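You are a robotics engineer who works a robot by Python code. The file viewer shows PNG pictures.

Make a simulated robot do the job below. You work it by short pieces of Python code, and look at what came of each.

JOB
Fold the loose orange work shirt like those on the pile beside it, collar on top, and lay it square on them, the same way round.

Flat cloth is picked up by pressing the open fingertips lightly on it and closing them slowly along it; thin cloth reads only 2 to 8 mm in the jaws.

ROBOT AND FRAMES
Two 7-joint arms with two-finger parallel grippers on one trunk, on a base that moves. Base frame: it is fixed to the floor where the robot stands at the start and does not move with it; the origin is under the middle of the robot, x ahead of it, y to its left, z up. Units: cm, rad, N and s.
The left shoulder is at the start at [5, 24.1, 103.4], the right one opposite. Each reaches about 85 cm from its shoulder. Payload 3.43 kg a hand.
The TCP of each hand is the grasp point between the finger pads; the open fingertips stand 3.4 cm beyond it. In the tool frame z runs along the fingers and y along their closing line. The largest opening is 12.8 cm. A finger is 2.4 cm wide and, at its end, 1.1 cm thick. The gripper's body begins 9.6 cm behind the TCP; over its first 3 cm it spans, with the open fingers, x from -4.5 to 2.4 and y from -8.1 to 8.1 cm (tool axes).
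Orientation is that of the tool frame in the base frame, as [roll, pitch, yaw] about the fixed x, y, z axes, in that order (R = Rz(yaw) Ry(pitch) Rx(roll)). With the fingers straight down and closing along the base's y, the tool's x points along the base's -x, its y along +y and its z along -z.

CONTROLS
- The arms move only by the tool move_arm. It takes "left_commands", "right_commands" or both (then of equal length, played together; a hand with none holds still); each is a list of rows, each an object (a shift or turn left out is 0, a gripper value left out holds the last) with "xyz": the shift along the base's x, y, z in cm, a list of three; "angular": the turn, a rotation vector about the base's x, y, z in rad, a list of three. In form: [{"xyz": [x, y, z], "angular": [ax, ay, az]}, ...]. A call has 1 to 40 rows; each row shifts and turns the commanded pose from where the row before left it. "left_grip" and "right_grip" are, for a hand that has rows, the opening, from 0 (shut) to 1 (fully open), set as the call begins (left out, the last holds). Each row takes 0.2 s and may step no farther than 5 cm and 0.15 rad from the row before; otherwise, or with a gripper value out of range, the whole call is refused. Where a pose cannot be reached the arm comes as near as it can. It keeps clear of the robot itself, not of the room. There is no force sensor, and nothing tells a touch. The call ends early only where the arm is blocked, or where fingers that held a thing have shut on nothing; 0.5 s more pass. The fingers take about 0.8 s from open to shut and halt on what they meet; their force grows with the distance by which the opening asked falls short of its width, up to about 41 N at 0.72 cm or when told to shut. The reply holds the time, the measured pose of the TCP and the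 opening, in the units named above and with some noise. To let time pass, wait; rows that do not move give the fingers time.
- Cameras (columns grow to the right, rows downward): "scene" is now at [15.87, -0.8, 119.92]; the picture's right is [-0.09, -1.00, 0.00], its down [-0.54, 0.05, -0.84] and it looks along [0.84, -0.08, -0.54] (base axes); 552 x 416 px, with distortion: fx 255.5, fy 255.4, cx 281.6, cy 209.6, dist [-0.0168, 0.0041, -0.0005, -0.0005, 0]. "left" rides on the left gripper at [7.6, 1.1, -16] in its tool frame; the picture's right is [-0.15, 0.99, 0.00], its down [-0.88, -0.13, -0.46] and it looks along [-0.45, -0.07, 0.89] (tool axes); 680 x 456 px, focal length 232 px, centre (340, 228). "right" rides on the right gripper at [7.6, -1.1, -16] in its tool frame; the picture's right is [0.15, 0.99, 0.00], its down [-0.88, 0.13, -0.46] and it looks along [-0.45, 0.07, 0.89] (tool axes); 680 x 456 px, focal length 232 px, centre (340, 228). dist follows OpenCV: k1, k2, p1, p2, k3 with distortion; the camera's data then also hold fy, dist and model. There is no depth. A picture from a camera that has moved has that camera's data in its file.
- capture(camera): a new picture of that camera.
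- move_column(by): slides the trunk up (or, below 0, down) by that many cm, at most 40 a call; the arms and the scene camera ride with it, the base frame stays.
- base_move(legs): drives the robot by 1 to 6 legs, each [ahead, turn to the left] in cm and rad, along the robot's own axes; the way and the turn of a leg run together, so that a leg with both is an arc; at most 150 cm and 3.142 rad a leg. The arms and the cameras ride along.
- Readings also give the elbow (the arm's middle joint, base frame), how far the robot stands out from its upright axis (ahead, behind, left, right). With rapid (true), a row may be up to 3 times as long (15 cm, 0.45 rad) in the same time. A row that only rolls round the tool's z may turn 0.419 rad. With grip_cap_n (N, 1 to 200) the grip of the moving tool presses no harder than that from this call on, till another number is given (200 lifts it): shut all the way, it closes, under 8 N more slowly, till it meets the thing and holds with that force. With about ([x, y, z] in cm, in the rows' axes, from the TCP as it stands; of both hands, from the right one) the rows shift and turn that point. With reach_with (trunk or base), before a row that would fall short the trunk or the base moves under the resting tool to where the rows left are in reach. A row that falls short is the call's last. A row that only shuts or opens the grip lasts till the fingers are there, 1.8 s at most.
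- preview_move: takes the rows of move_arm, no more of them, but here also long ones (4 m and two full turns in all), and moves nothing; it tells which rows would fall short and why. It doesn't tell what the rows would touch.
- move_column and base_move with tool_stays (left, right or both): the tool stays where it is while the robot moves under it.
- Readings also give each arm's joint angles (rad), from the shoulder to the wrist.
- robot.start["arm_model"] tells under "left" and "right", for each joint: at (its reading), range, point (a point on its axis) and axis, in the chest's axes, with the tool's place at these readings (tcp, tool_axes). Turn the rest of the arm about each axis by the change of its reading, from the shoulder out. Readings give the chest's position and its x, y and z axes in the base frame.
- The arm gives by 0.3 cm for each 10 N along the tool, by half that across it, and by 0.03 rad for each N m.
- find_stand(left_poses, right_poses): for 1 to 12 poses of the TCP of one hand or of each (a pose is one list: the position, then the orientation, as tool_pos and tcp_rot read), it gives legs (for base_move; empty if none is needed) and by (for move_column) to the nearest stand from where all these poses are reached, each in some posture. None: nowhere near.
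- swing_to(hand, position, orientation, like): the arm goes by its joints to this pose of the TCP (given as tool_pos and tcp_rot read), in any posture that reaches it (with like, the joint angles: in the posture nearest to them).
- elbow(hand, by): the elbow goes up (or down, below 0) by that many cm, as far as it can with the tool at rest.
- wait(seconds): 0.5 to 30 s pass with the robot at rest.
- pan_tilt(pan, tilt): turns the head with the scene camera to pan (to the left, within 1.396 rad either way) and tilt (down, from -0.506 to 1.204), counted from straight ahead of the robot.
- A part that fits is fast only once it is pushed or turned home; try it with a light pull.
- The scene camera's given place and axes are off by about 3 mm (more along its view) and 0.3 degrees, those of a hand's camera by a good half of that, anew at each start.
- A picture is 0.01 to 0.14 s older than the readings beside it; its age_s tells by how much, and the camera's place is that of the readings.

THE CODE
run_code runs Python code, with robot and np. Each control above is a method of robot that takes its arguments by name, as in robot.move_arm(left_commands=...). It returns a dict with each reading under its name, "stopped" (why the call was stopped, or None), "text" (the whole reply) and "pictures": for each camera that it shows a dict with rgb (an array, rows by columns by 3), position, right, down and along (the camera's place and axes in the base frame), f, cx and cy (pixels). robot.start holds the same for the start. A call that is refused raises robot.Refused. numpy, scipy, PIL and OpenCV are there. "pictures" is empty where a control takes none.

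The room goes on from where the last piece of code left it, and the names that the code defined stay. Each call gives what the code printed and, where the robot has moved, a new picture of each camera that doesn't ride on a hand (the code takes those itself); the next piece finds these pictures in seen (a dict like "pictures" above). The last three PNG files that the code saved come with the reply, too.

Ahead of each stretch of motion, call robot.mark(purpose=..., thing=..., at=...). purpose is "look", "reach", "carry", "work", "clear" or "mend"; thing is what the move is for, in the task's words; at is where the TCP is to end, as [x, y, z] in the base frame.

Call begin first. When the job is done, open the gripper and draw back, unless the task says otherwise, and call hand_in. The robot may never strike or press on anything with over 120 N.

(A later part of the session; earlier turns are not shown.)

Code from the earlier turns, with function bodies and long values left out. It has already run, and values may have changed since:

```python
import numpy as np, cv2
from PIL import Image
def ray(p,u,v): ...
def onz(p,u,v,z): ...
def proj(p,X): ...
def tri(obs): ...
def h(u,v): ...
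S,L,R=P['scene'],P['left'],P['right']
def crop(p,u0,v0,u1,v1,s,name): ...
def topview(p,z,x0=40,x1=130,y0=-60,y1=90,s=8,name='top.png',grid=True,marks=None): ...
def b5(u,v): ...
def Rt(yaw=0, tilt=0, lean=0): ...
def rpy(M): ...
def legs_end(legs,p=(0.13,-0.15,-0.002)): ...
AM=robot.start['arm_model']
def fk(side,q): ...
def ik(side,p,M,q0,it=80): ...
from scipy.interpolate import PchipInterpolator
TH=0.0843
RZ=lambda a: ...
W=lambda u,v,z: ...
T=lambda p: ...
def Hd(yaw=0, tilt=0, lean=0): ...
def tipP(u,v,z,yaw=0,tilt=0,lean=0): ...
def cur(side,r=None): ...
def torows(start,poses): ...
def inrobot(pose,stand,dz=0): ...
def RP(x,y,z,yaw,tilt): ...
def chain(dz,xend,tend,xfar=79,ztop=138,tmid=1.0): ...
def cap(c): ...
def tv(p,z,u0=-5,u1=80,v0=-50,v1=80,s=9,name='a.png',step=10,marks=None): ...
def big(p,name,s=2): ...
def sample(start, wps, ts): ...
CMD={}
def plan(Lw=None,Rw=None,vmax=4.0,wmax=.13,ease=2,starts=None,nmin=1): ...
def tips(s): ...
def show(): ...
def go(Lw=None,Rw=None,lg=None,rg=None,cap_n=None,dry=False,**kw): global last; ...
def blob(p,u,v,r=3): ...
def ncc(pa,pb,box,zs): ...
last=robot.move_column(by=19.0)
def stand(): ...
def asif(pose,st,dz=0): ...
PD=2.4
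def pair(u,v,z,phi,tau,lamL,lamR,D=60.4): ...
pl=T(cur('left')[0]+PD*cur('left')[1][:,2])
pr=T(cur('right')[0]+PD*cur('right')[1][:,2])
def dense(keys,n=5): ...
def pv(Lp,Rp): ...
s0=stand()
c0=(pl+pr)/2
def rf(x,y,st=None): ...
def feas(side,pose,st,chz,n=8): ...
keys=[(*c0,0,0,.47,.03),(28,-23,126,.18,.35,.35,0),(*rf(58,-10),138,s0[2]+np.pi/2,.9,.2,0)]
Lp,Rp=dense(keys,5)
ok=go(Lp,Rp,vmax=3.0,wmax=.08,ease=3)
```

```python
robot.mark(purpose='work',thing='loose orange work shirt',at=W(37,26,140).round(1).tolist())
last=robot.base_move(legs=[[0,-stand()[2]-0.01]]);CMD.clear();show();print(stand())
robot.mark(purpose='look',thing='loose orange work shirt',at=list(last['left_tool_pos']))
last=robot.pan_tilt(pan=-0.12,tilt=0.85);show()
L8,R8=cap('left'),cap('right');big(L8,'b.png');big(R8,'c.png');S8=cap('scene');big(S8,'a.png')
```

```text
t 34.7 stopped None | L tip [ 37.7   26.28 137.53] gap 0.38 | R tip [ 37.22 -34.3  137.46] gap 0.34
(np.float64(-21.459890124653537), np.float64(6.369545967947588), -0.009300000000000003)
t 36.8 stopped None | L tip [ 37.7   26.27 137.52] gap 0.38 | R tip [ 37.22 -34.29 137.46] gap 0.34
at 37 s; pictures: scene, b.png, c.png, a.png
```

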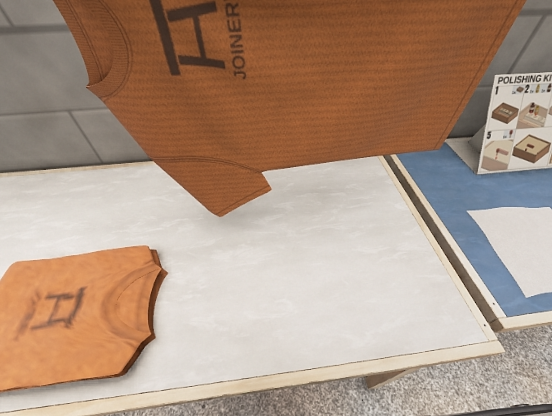

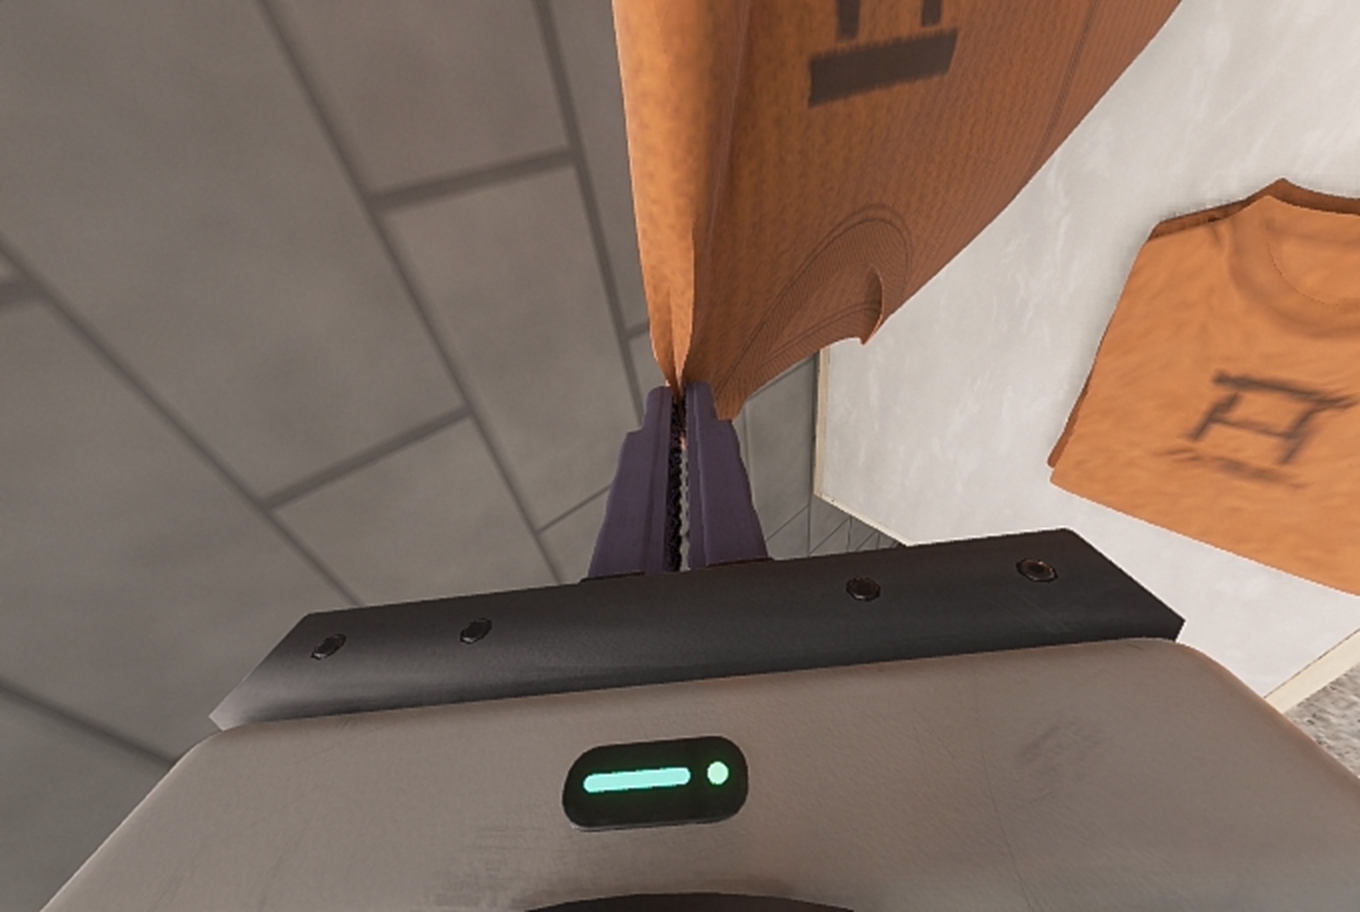

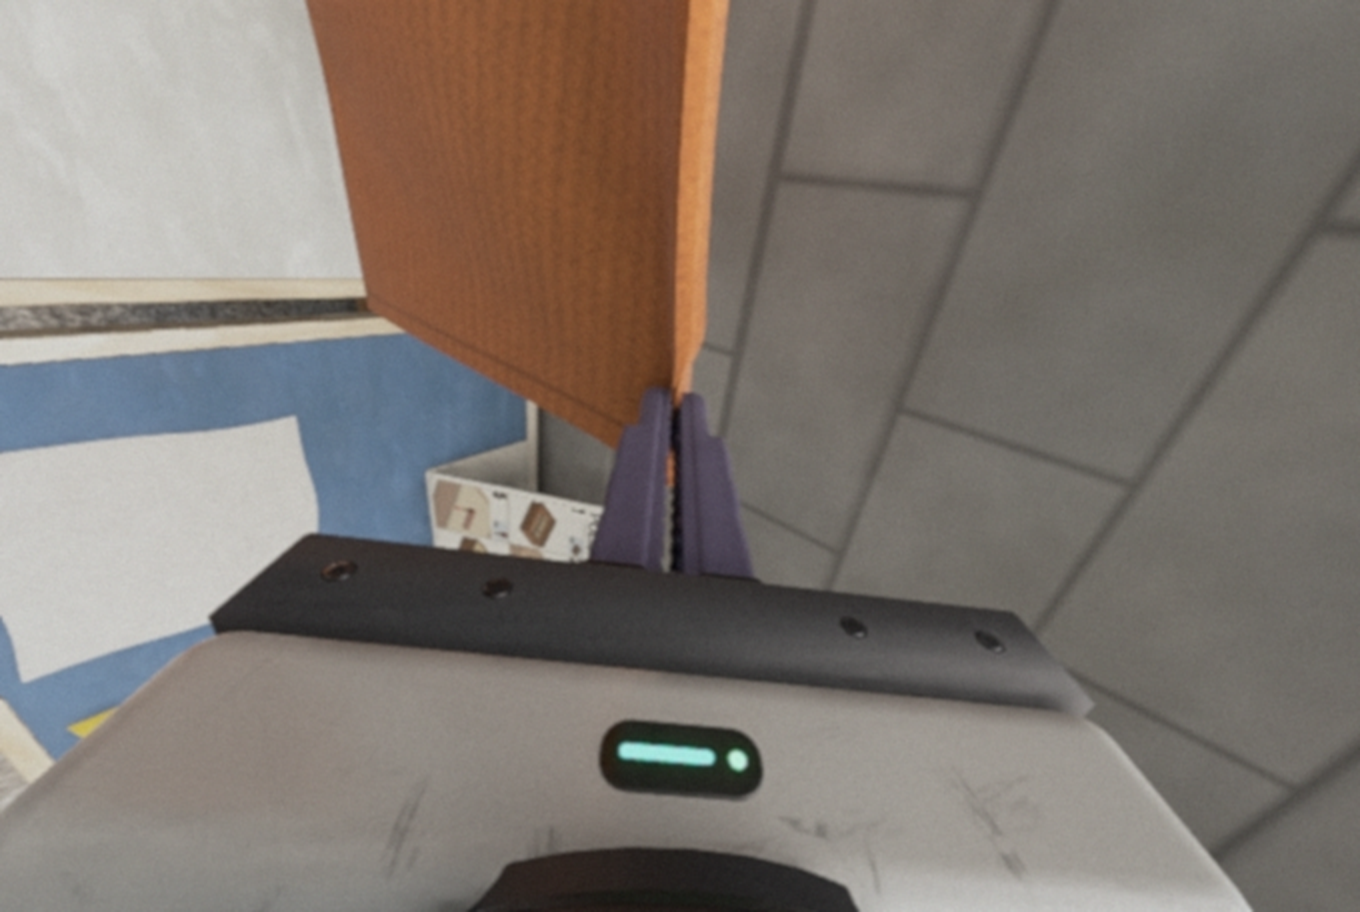

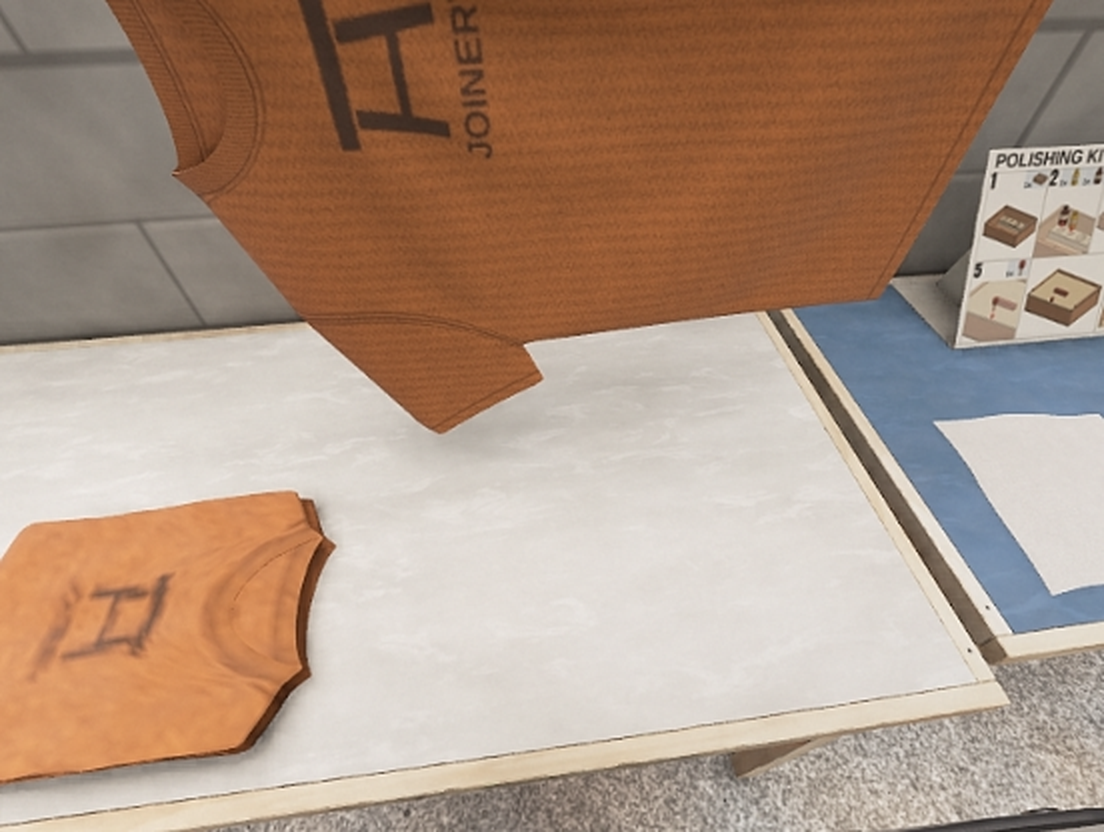

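```python
def onu(p,px,py,u):
    o,dd=ray(p,px,py);o=T(o);dd=RZ(-TH)@dd;return o+dd*(u-o[0])/dd[0]
for n,q in dict(tip=(441,434),cufflo=(543,378),pit=(527,345),hem=(878,299),neck=(173,174)).items(): print(n,onu(S8,*h(*q),37.5).round(1))
def ttri(obs):
    X,e=tri(obs);return T(X).round(1),e
print('hem',ttri([(S8,*h(878,299)),(R8,*h(368,303))]))
print('pile near neck',ttri([(S8,*h(303,667)),(S,*h(322,507)),(L,*h(784,440))]))
print('pile far neck',ttri([(S8,*h(323,533)),(S,1020/6-.4,180+213/6-.4),(L8,*h(1267,195))]))
print('pile far shoulder',ttri([(S8,*h(296,492)),(S,962/6-.4,180+127/6-.4),(L8,*h(1149,240))]))
print('pile far left',ttri([(S8,*h(30,524)),(S,215/6-.4,180+195/6-.4),(L8,*h(1052,481))]))
print('pile near shoulder',ttri([(S8,*h(243,741)),(S,780/6-.4,180+565/6-.4)]))
print('pile near left',ttri([(L,*h(1148,314)),(R,*h(1305,576))]))
a=tv(S8,83.3,-2,42,20,75,s=13,name=None,step=5);b=tv(L8,83.3,-2,42,20,75,s=13,name=None,step=5)
c=tv(S,83.3,-2,42,20,75,s=13,name=None,step=5);e=tv(L,83.3,-2,42,20,75,s=13,name=None,step=5)
Image.fromarray(np.vstack([np.hstack([a,b]),np.hstack([c,e])])).save('a.png')
```

```text
tip [37.5 15.6 85.7]
cufflo [37.5  2.1 94.1]
pit [37.5  3.7 99.4]
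hem [ 37.5 -36.9 102. ]
neck [ 37.5  30.3 119.6]
hem (array([ 38.1, -37.2, 101.6]), [0.17, 0.17])
pile near neck (array([11.2, 29.2, 81.9]), [0.49, 0.19, 0.66])
pile far neck (array([26.1, 29.6, 82.5]), [0.43, 0.4, 0.37])
pile far shoulder (array([31.9, 33.3, 83.6]), [0.25, 0.12, 0.2])
pile far left (array([30.8, 63.5, 84. ]), [0.22, 0.12, 0.12])
pile near shoulder (array([ 5.6, 33.4, 82.5]), [0.23, 0.23])
pile near left (array([ 5.5, 66. , 81.5]), [0.4, 0.4])
at 37 s; pictures: a.png
```

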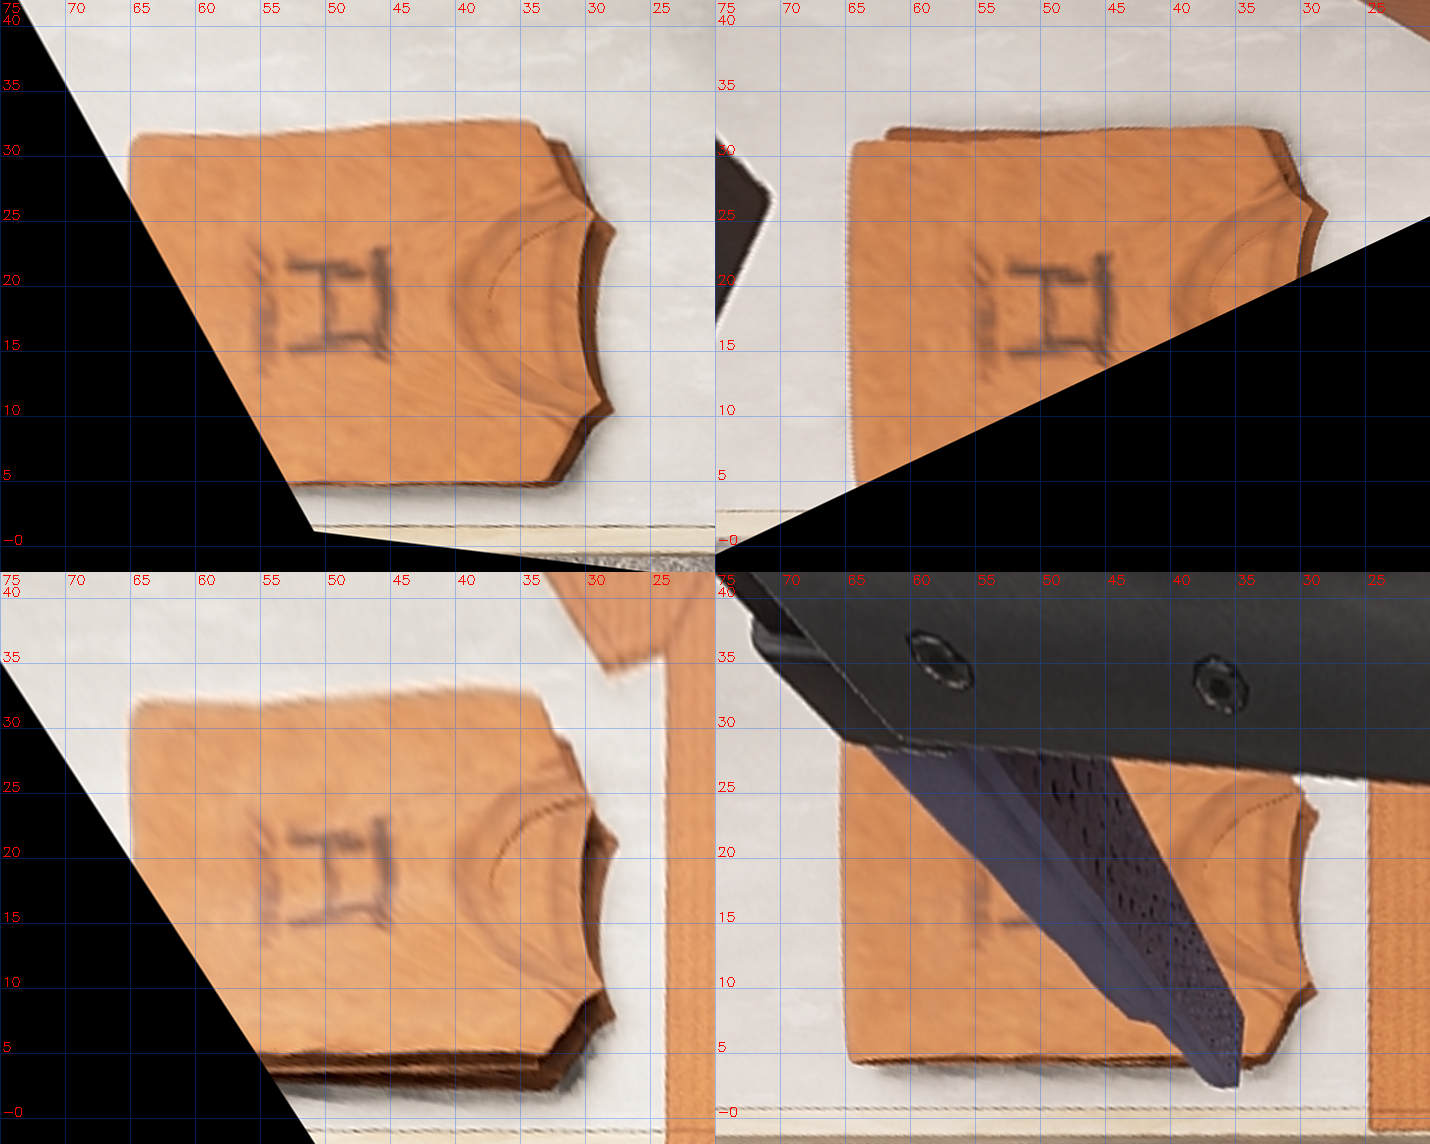

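```python
def pairnow():
    pl=T(cur('left')[0]+PD*cur('left')[1][:,2]);pr=T(cur('right')[0]+PD*cur('right')[1][:,2]);c=(pl+pr)/2
    return c,np.arctan2(pl[1]-pr[1],pl[0]-pr[0]),np.linalg.norm(pl-pr)
c,ph,D=pairnow();print(c,ph,D)
VC=-9.7;P2=np.pi/2
k1=[(*c,ph,.9,.2,0),(60,VC,134.5,P2,1.25,.1,0)]
k2=[k1[-1],(52.5,VC,128,P2,1.1,.1,0),(44.5,VC,119.5,P2,.9,.1,0),(26,VC,101,P2,.55,.1,0)]
k3=[k2[-1],(12,VC,87,P2,.25,.08,0),(7,VC,82.2,P2,.1,.05,0)]
a=dense(k1,2);b=dense(k2,1);e=dense(k3,1)
txt=pv(a[0]+b[0]+e[0],a[1]+b[1]+e[1]);print(txt)
if 'every' in txt:
    Lp,Rp=dense(k1,4)
    robot.mark(purpose='work',thing='loose orange work shirt',at=e[0][-1][0].round(1).tolist())
    go(Lp,Rp,vmax=2.6,ease=3)
    big(cap('scene'),'a.png')
```

```text
[ 36.68732471  -4.11097556 138.10921496] 1.5626587509756658 60.36033388855723
every row is in reach
t 40.6 stopped None | L tip [ 60.94  20.62 134.15] gap 0.38 | R tip [ 60.93 -39.94 134.26] gap 0.34
at 42 s; pictures: scene, a.png
```

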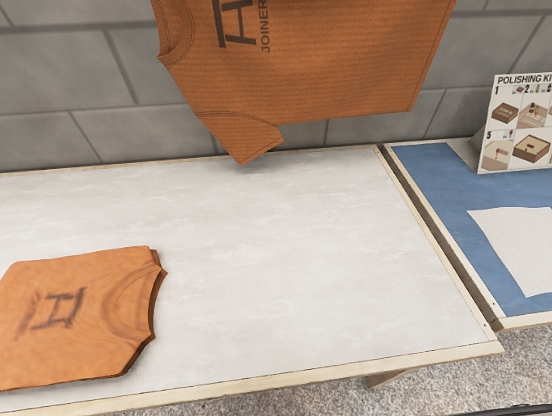

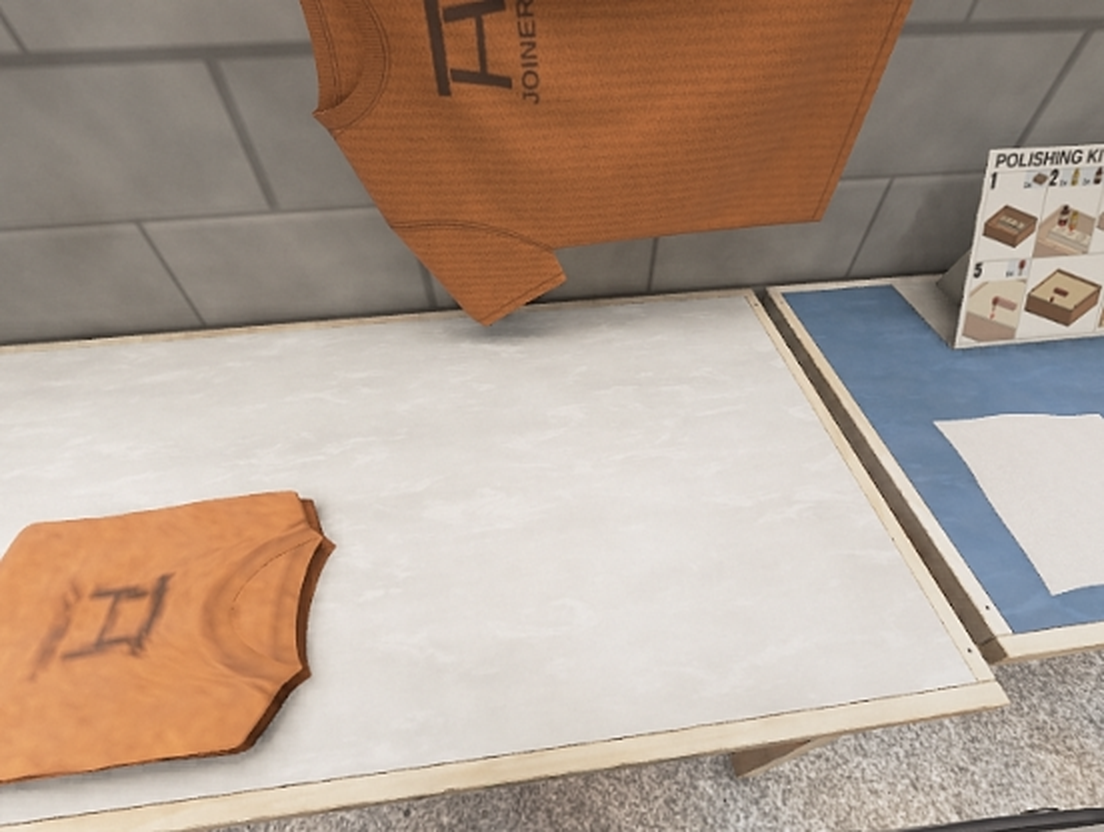

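```python
ks=[k1[-1],(57.5,VC,131.5,P2,1.2,.1,0),(52.5,VC,127.5,P2,1.1,.1,0),(45,VC,118.7,P2,.92,.1,0),(37.5,VC,112,P2,.78,.1,0),(26,VC,100.5,P2,.55,.1,0),(12.5,VC,87,P2,.25,.08,0),(7,VC,82.4,P2,.1,.05,0)]
Lp,Rp=dense(ks,2)
robot.mark(purpose='work',thing='loose orange work shirt',at=Lp[-1][0].round(1).tolist())
if go(Lp,Rp,vmax=2.6,ease=3):
    S9,L9,R9=cap('scene'),cap('left'),cap('right');tv(S9,80.4,-5,65,-55,45,s=12,name='a.png',step=5);big(L9,'b.png');big(R9,'c.png')
```

```text
t 49.5 stopped None | L tip [ 7.09 20.58 81.51] gap 0.36 | R tip [  7.11 -39.87  81.42] gap 0.31
at 50 s; pictures: scene, a.png, b.png, c.png
```

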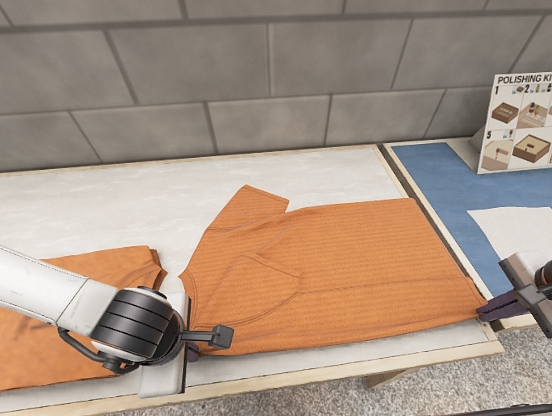

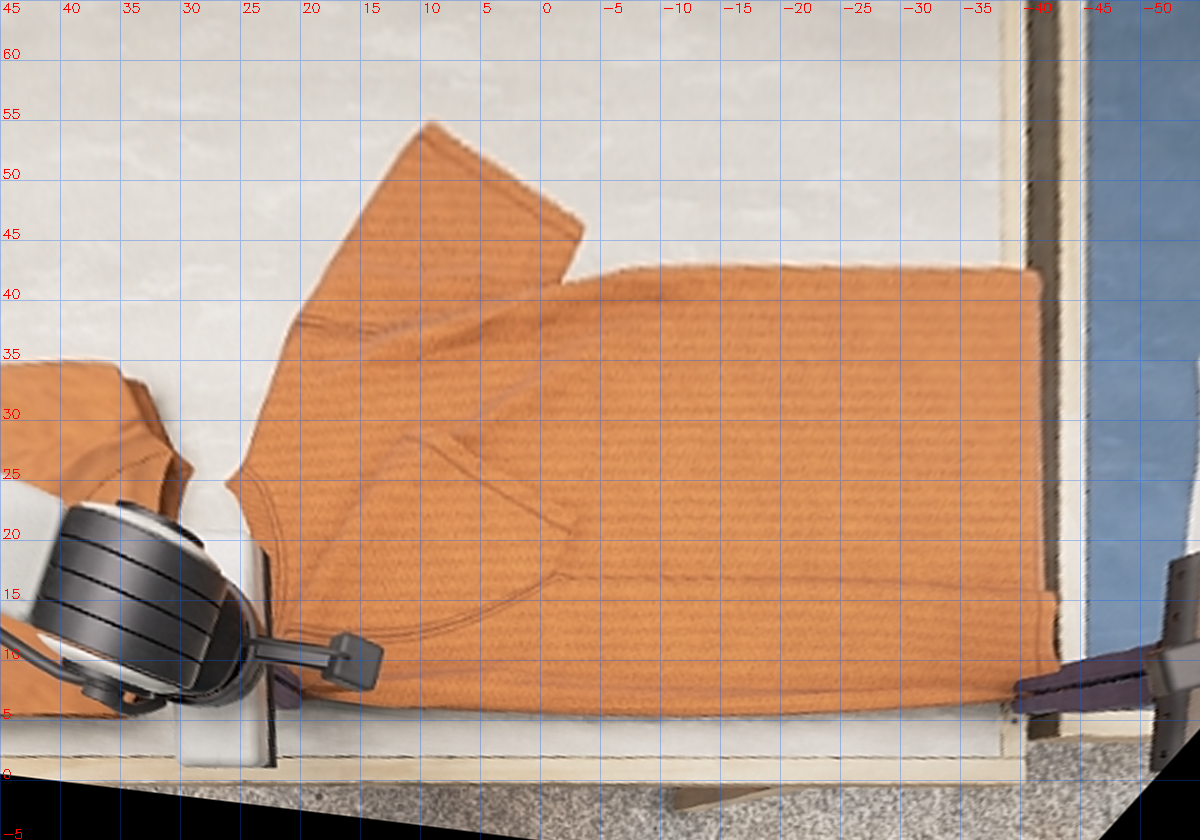

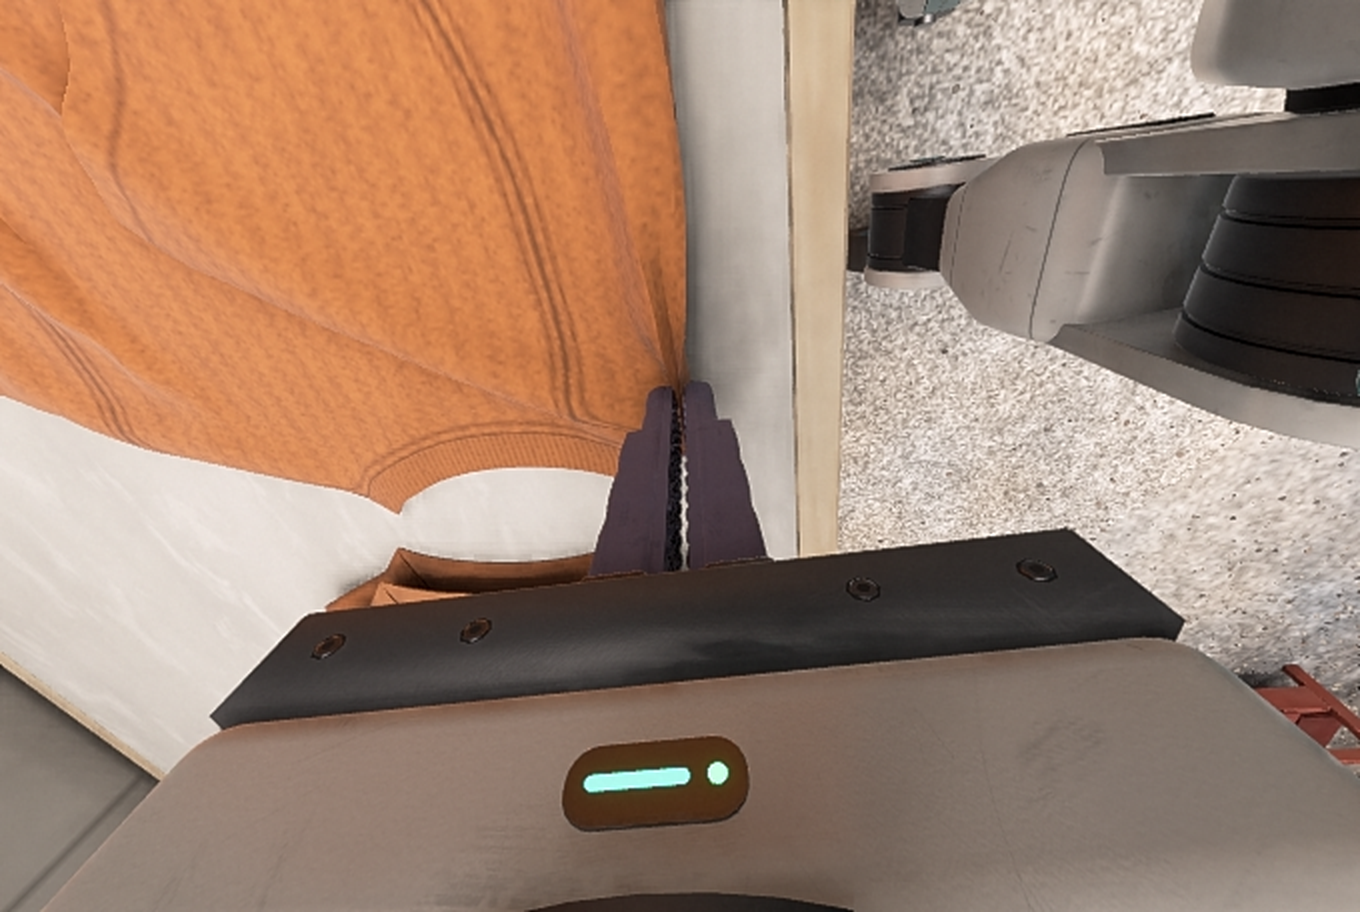

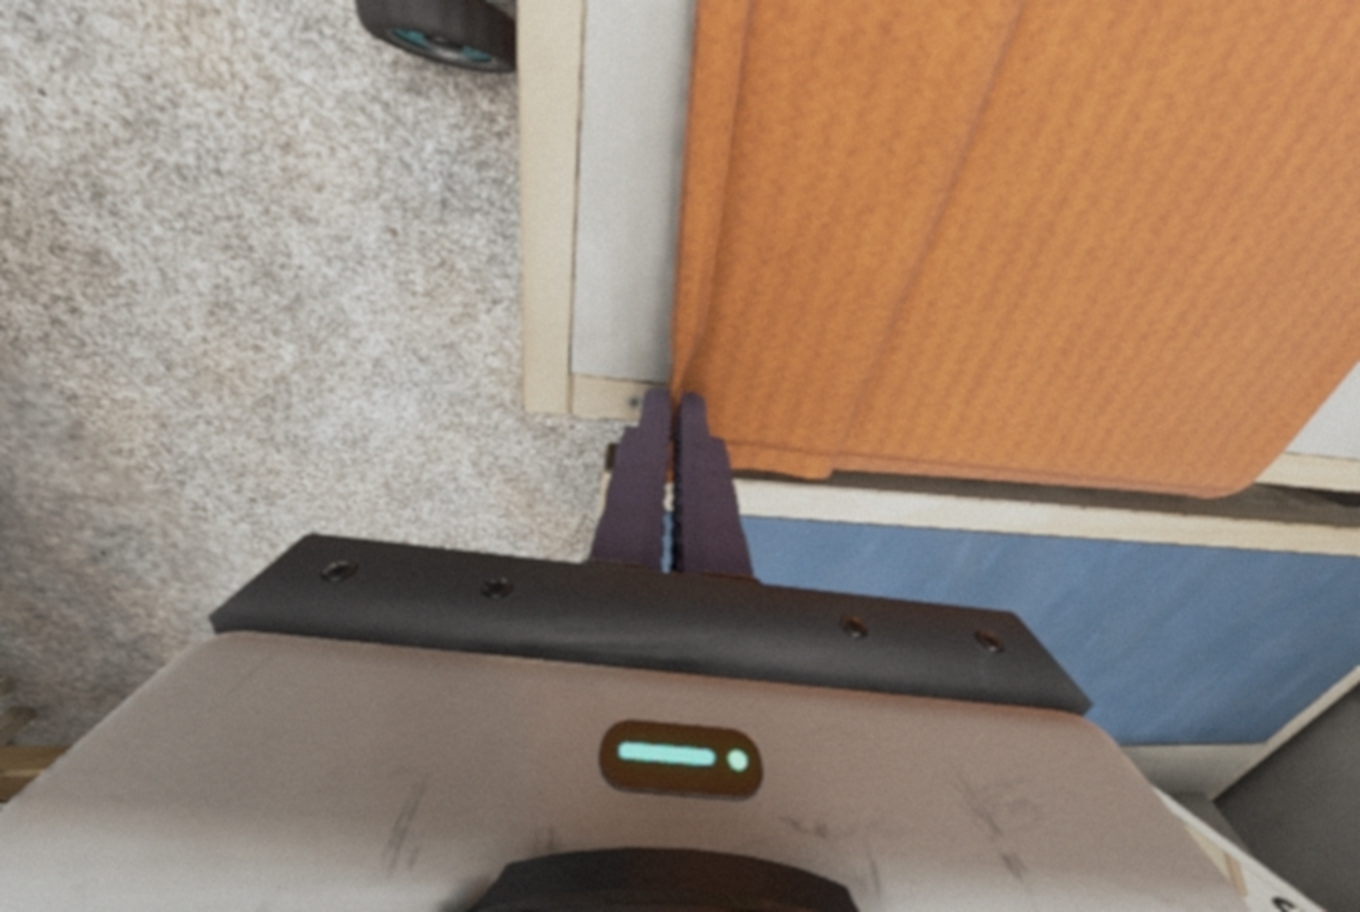

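```python
a,b=pair(5.7,VC,82.3,P2,.04,.05,0)
a2,b2=pair(7,VC,89,P2,.05,.05,0)
txt=pv([a,a2],[b,b2]);print(txt)
for t in (.45,.55,.65):
    print(t,pv([a2,tipP(50.5,8,88,np.pi,t),tipP(50.5,8,80.7,np.pi,t)],[b2,tipP(39.3,-37.5,88,-P2,0,-t+.3),tipP(39.3,-37.5,80.2,-P2,0,-t+.3)]))
if 'every' in txt:
    robot.mark(purpose='work',thing='loose orange work shirt',at=a[0].round(1).tolist())
    go([a],[b],vmax=1,ease=0)
    robot.mark(purpose='clear',thing='loose orange work shirt',at=a2[0].round(1).tolist())
    go([a],[b],lg=2.6,rg=2.6)
    go([a2],[b2],vmax=3,ease=1)
    S10,L10,R10=cap('scene'),cap('left'),cap('right');tv(S10,80.4,-5,65,-55,45,s=12,name='a.png',step=5);big(L10,'b.png');big(R10,'c.png')
```

```text
every row is in reach
0.45 left hand would fall short: row 3 (row 3: the arm is stretched; short by 2.3 cm and 0.0 rad; the last pose is in reach with the trunk moved by -5.0 cm; with reach_with the robot looks for a place from which the rows are in reach)
0.55 every row is in reach
0.65 every row is in reach
t 50.5 stopped None | L tip [ 5.72 20.54 81.41] gap 0.36 | R tip [  5.76 -39.84  81.32] gap 0.31
t 51.8 stopped None | L tip [ 5.7  20.54 81.4 ] gap 2.54 | R tip [  5.75 -39.85  81.32] gap 2.62
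t 53.1 stopped None | L tip [ 7.05 20.57 88.11] gap 2.54 | R tip [  7.01 -39.85  88.04] gap 2.62
at 53 s; pictures: scene, a.png, b.png, c.png
```

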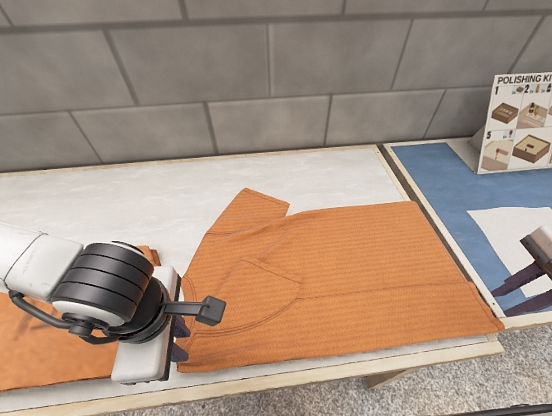

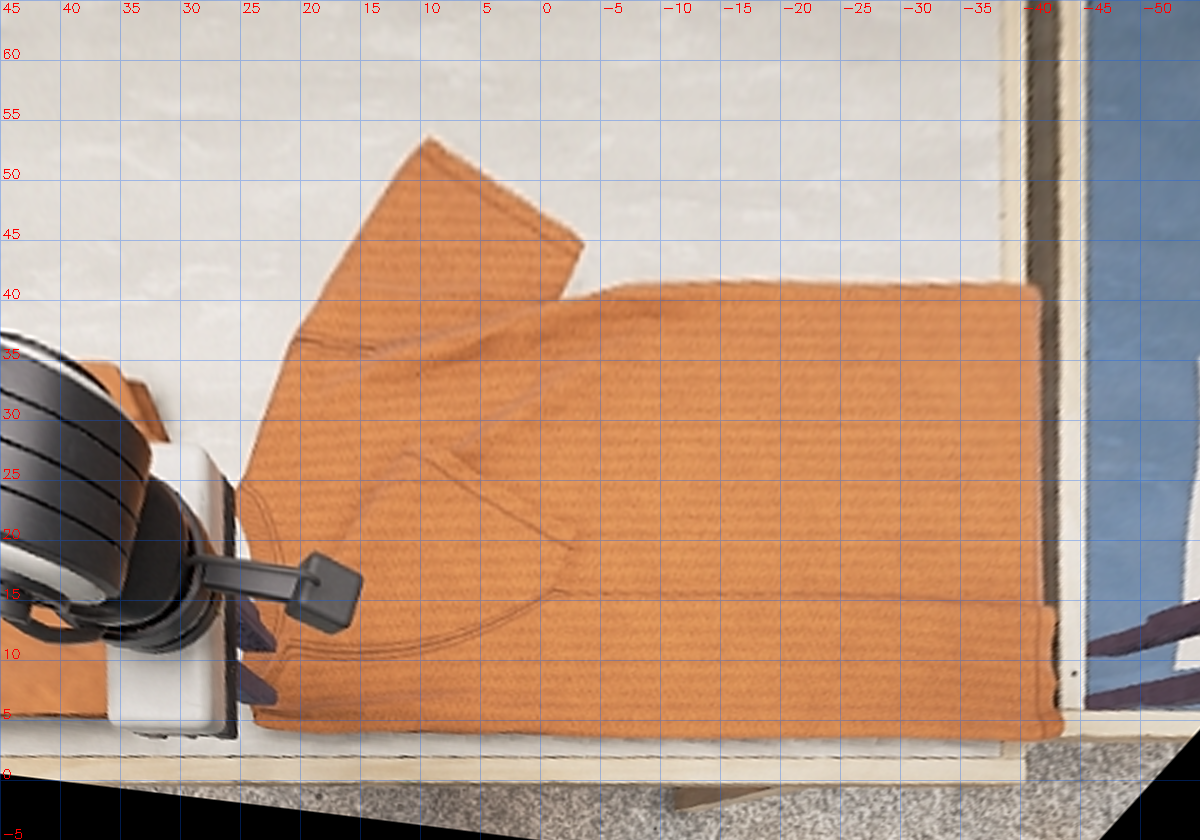

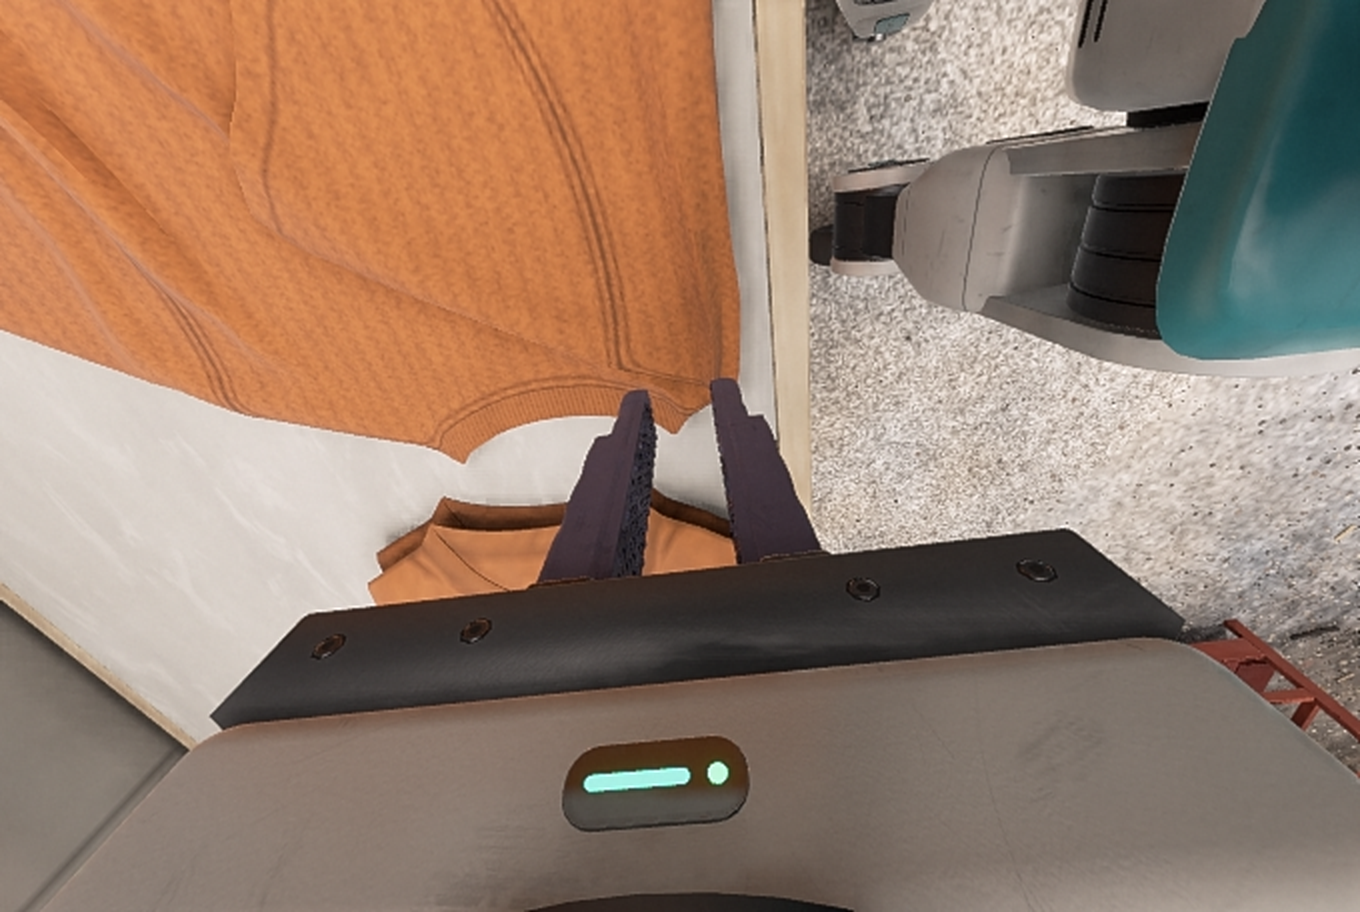

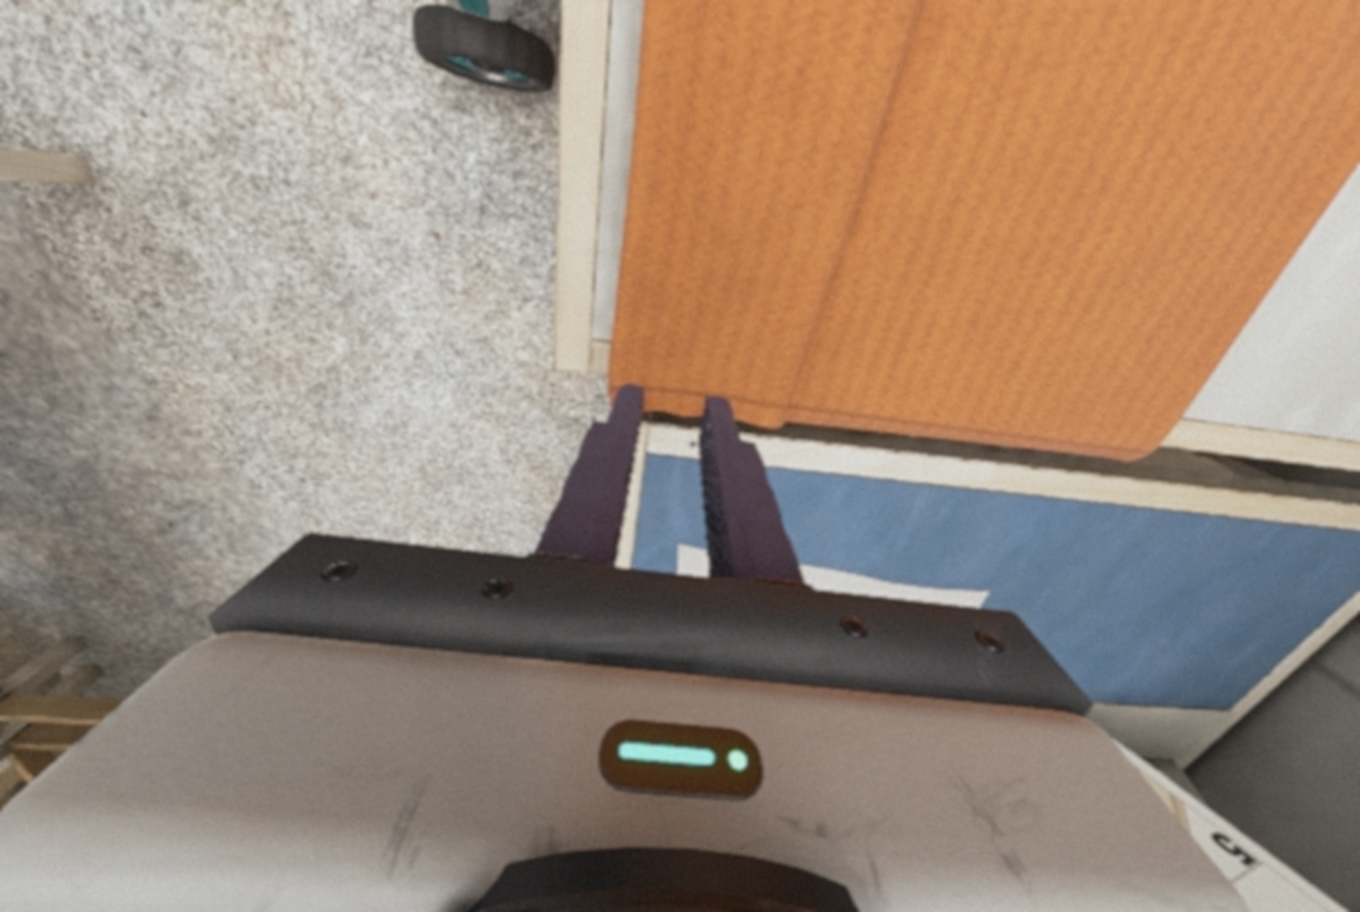

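```python
Lh=tipP(50.5,7.8,86.5,np.pi,.55);Rh=tipP(37.8,-38,86,-P2,0,-.14)
Lm=tipP(30,15,93,2.4,.3);Rm=tipP(23,-39,90,-P2,0,-.07)
print(pv([Lm,Lh,tipP(50.5,7.8,80.3,np.pi,.55)],[Rm,Rh,tipP(37.8,-38,80,-P2,0,-.14)]))
robot.mark(purpose='reach',thing='far sleeve and hem corner of the shirt',at=Lh[0].round(1).tolist())
if go([Lm,Lh],[Rm,Rh],lg=4.8,rg=4.8,vmax=4.5,wmax=.14):
    S11,L11,R11=cap('scene'),cap('left'),cap('right');tv(S11,80.3,-5,65,-55,45,s=12,name='a.png',step=5);tv(L11,80.3,15,65,-20,35,s=18,name='b.png',step=5);tv(R11,80.3,0,55,-50,-5,s=18,name='c.png',step=5)
```

```text
every row is in reach
t 56.3 stopped None | L tip [50.43  7.9  86.53] gap 4.75 | R tip [ 37.69 -37.91  85.99] gap 4.82
at 56 s; pictures: scene, a.png, b.png, c.png
```

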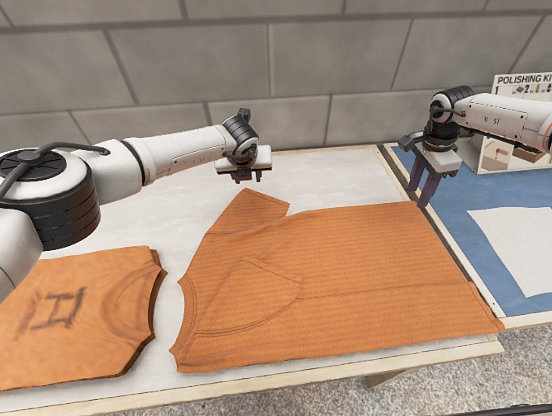

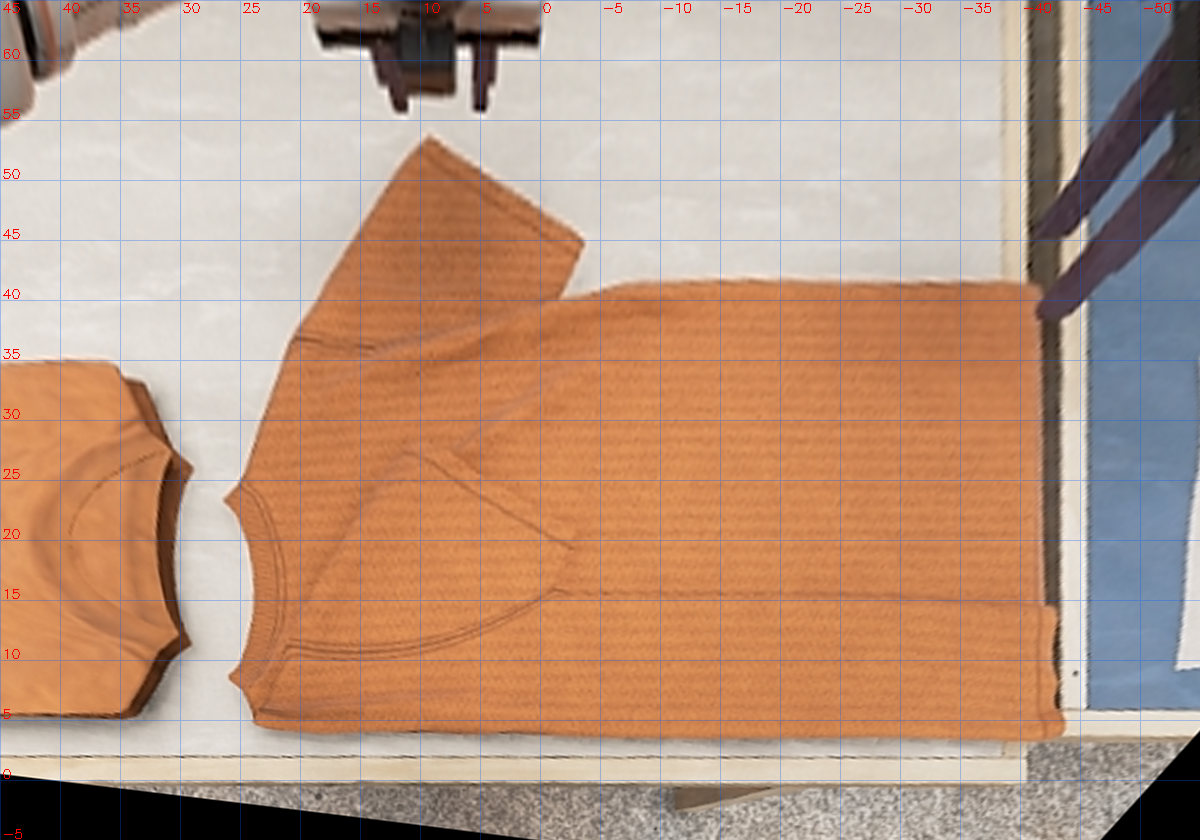

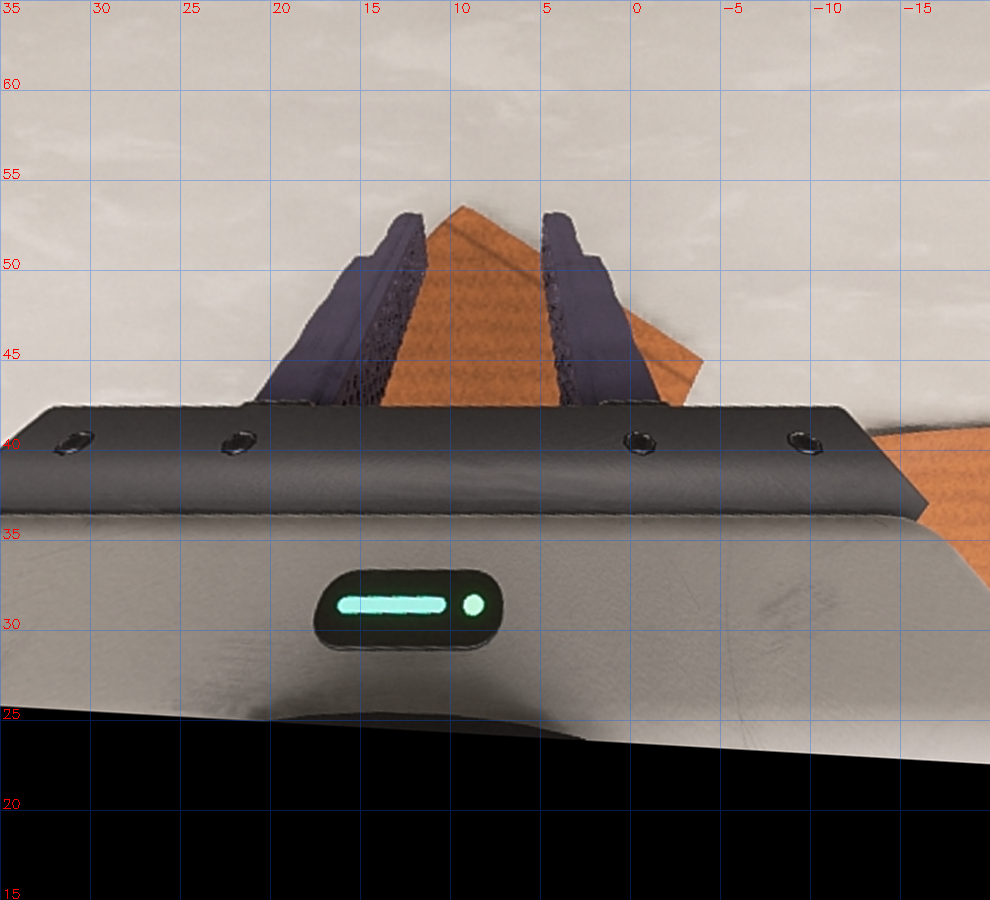

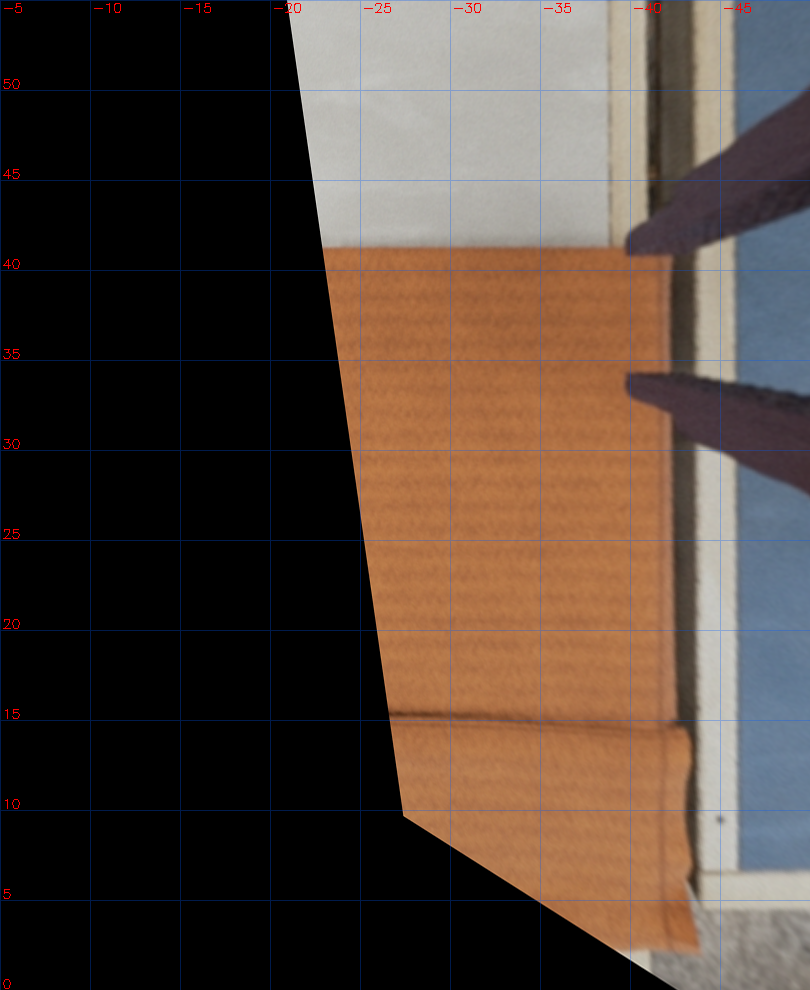

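```python
Lg=tipP(50.5,7.9,80.42,np.pi,.55);Rg=tipP(37.8,-38,80.03,-P2,0,-.14)
robot.mark(purpose='reach',thing='far sleeve and hem corner of the shirt',at=Lg[0].round(1).tolist())
go([Lg],[Rg],vmax=1.8)
if 0.12<tips('left')[2]-80.42<.6 and 0.12<tips('right')[2]-80.03<.6:
    Rg2=tipP(35.9,-38,80.03,-P2,0,-.14)
    go([Lg],[Rg2],lg=0,rg=0,cap_n=7,nmin=17,ease=0)
L12,R12=cap('left'),cap('right');big(L12,'b.png');big(R12,'c.png')
```

```text
t 57.7 stopped None | L tip [50.46  7.94 80.76] gap 4.75 | R tip [ 37.76 -37.94  80.38] gap 4.82
t 62.3 stopped None | L tip [50.52  7.91 80.75] gap 0.46 | R tip [ 36.06 -37.91  80.38] gap 0.46
at 62 s; pictures: scene, b.png, c.png
```

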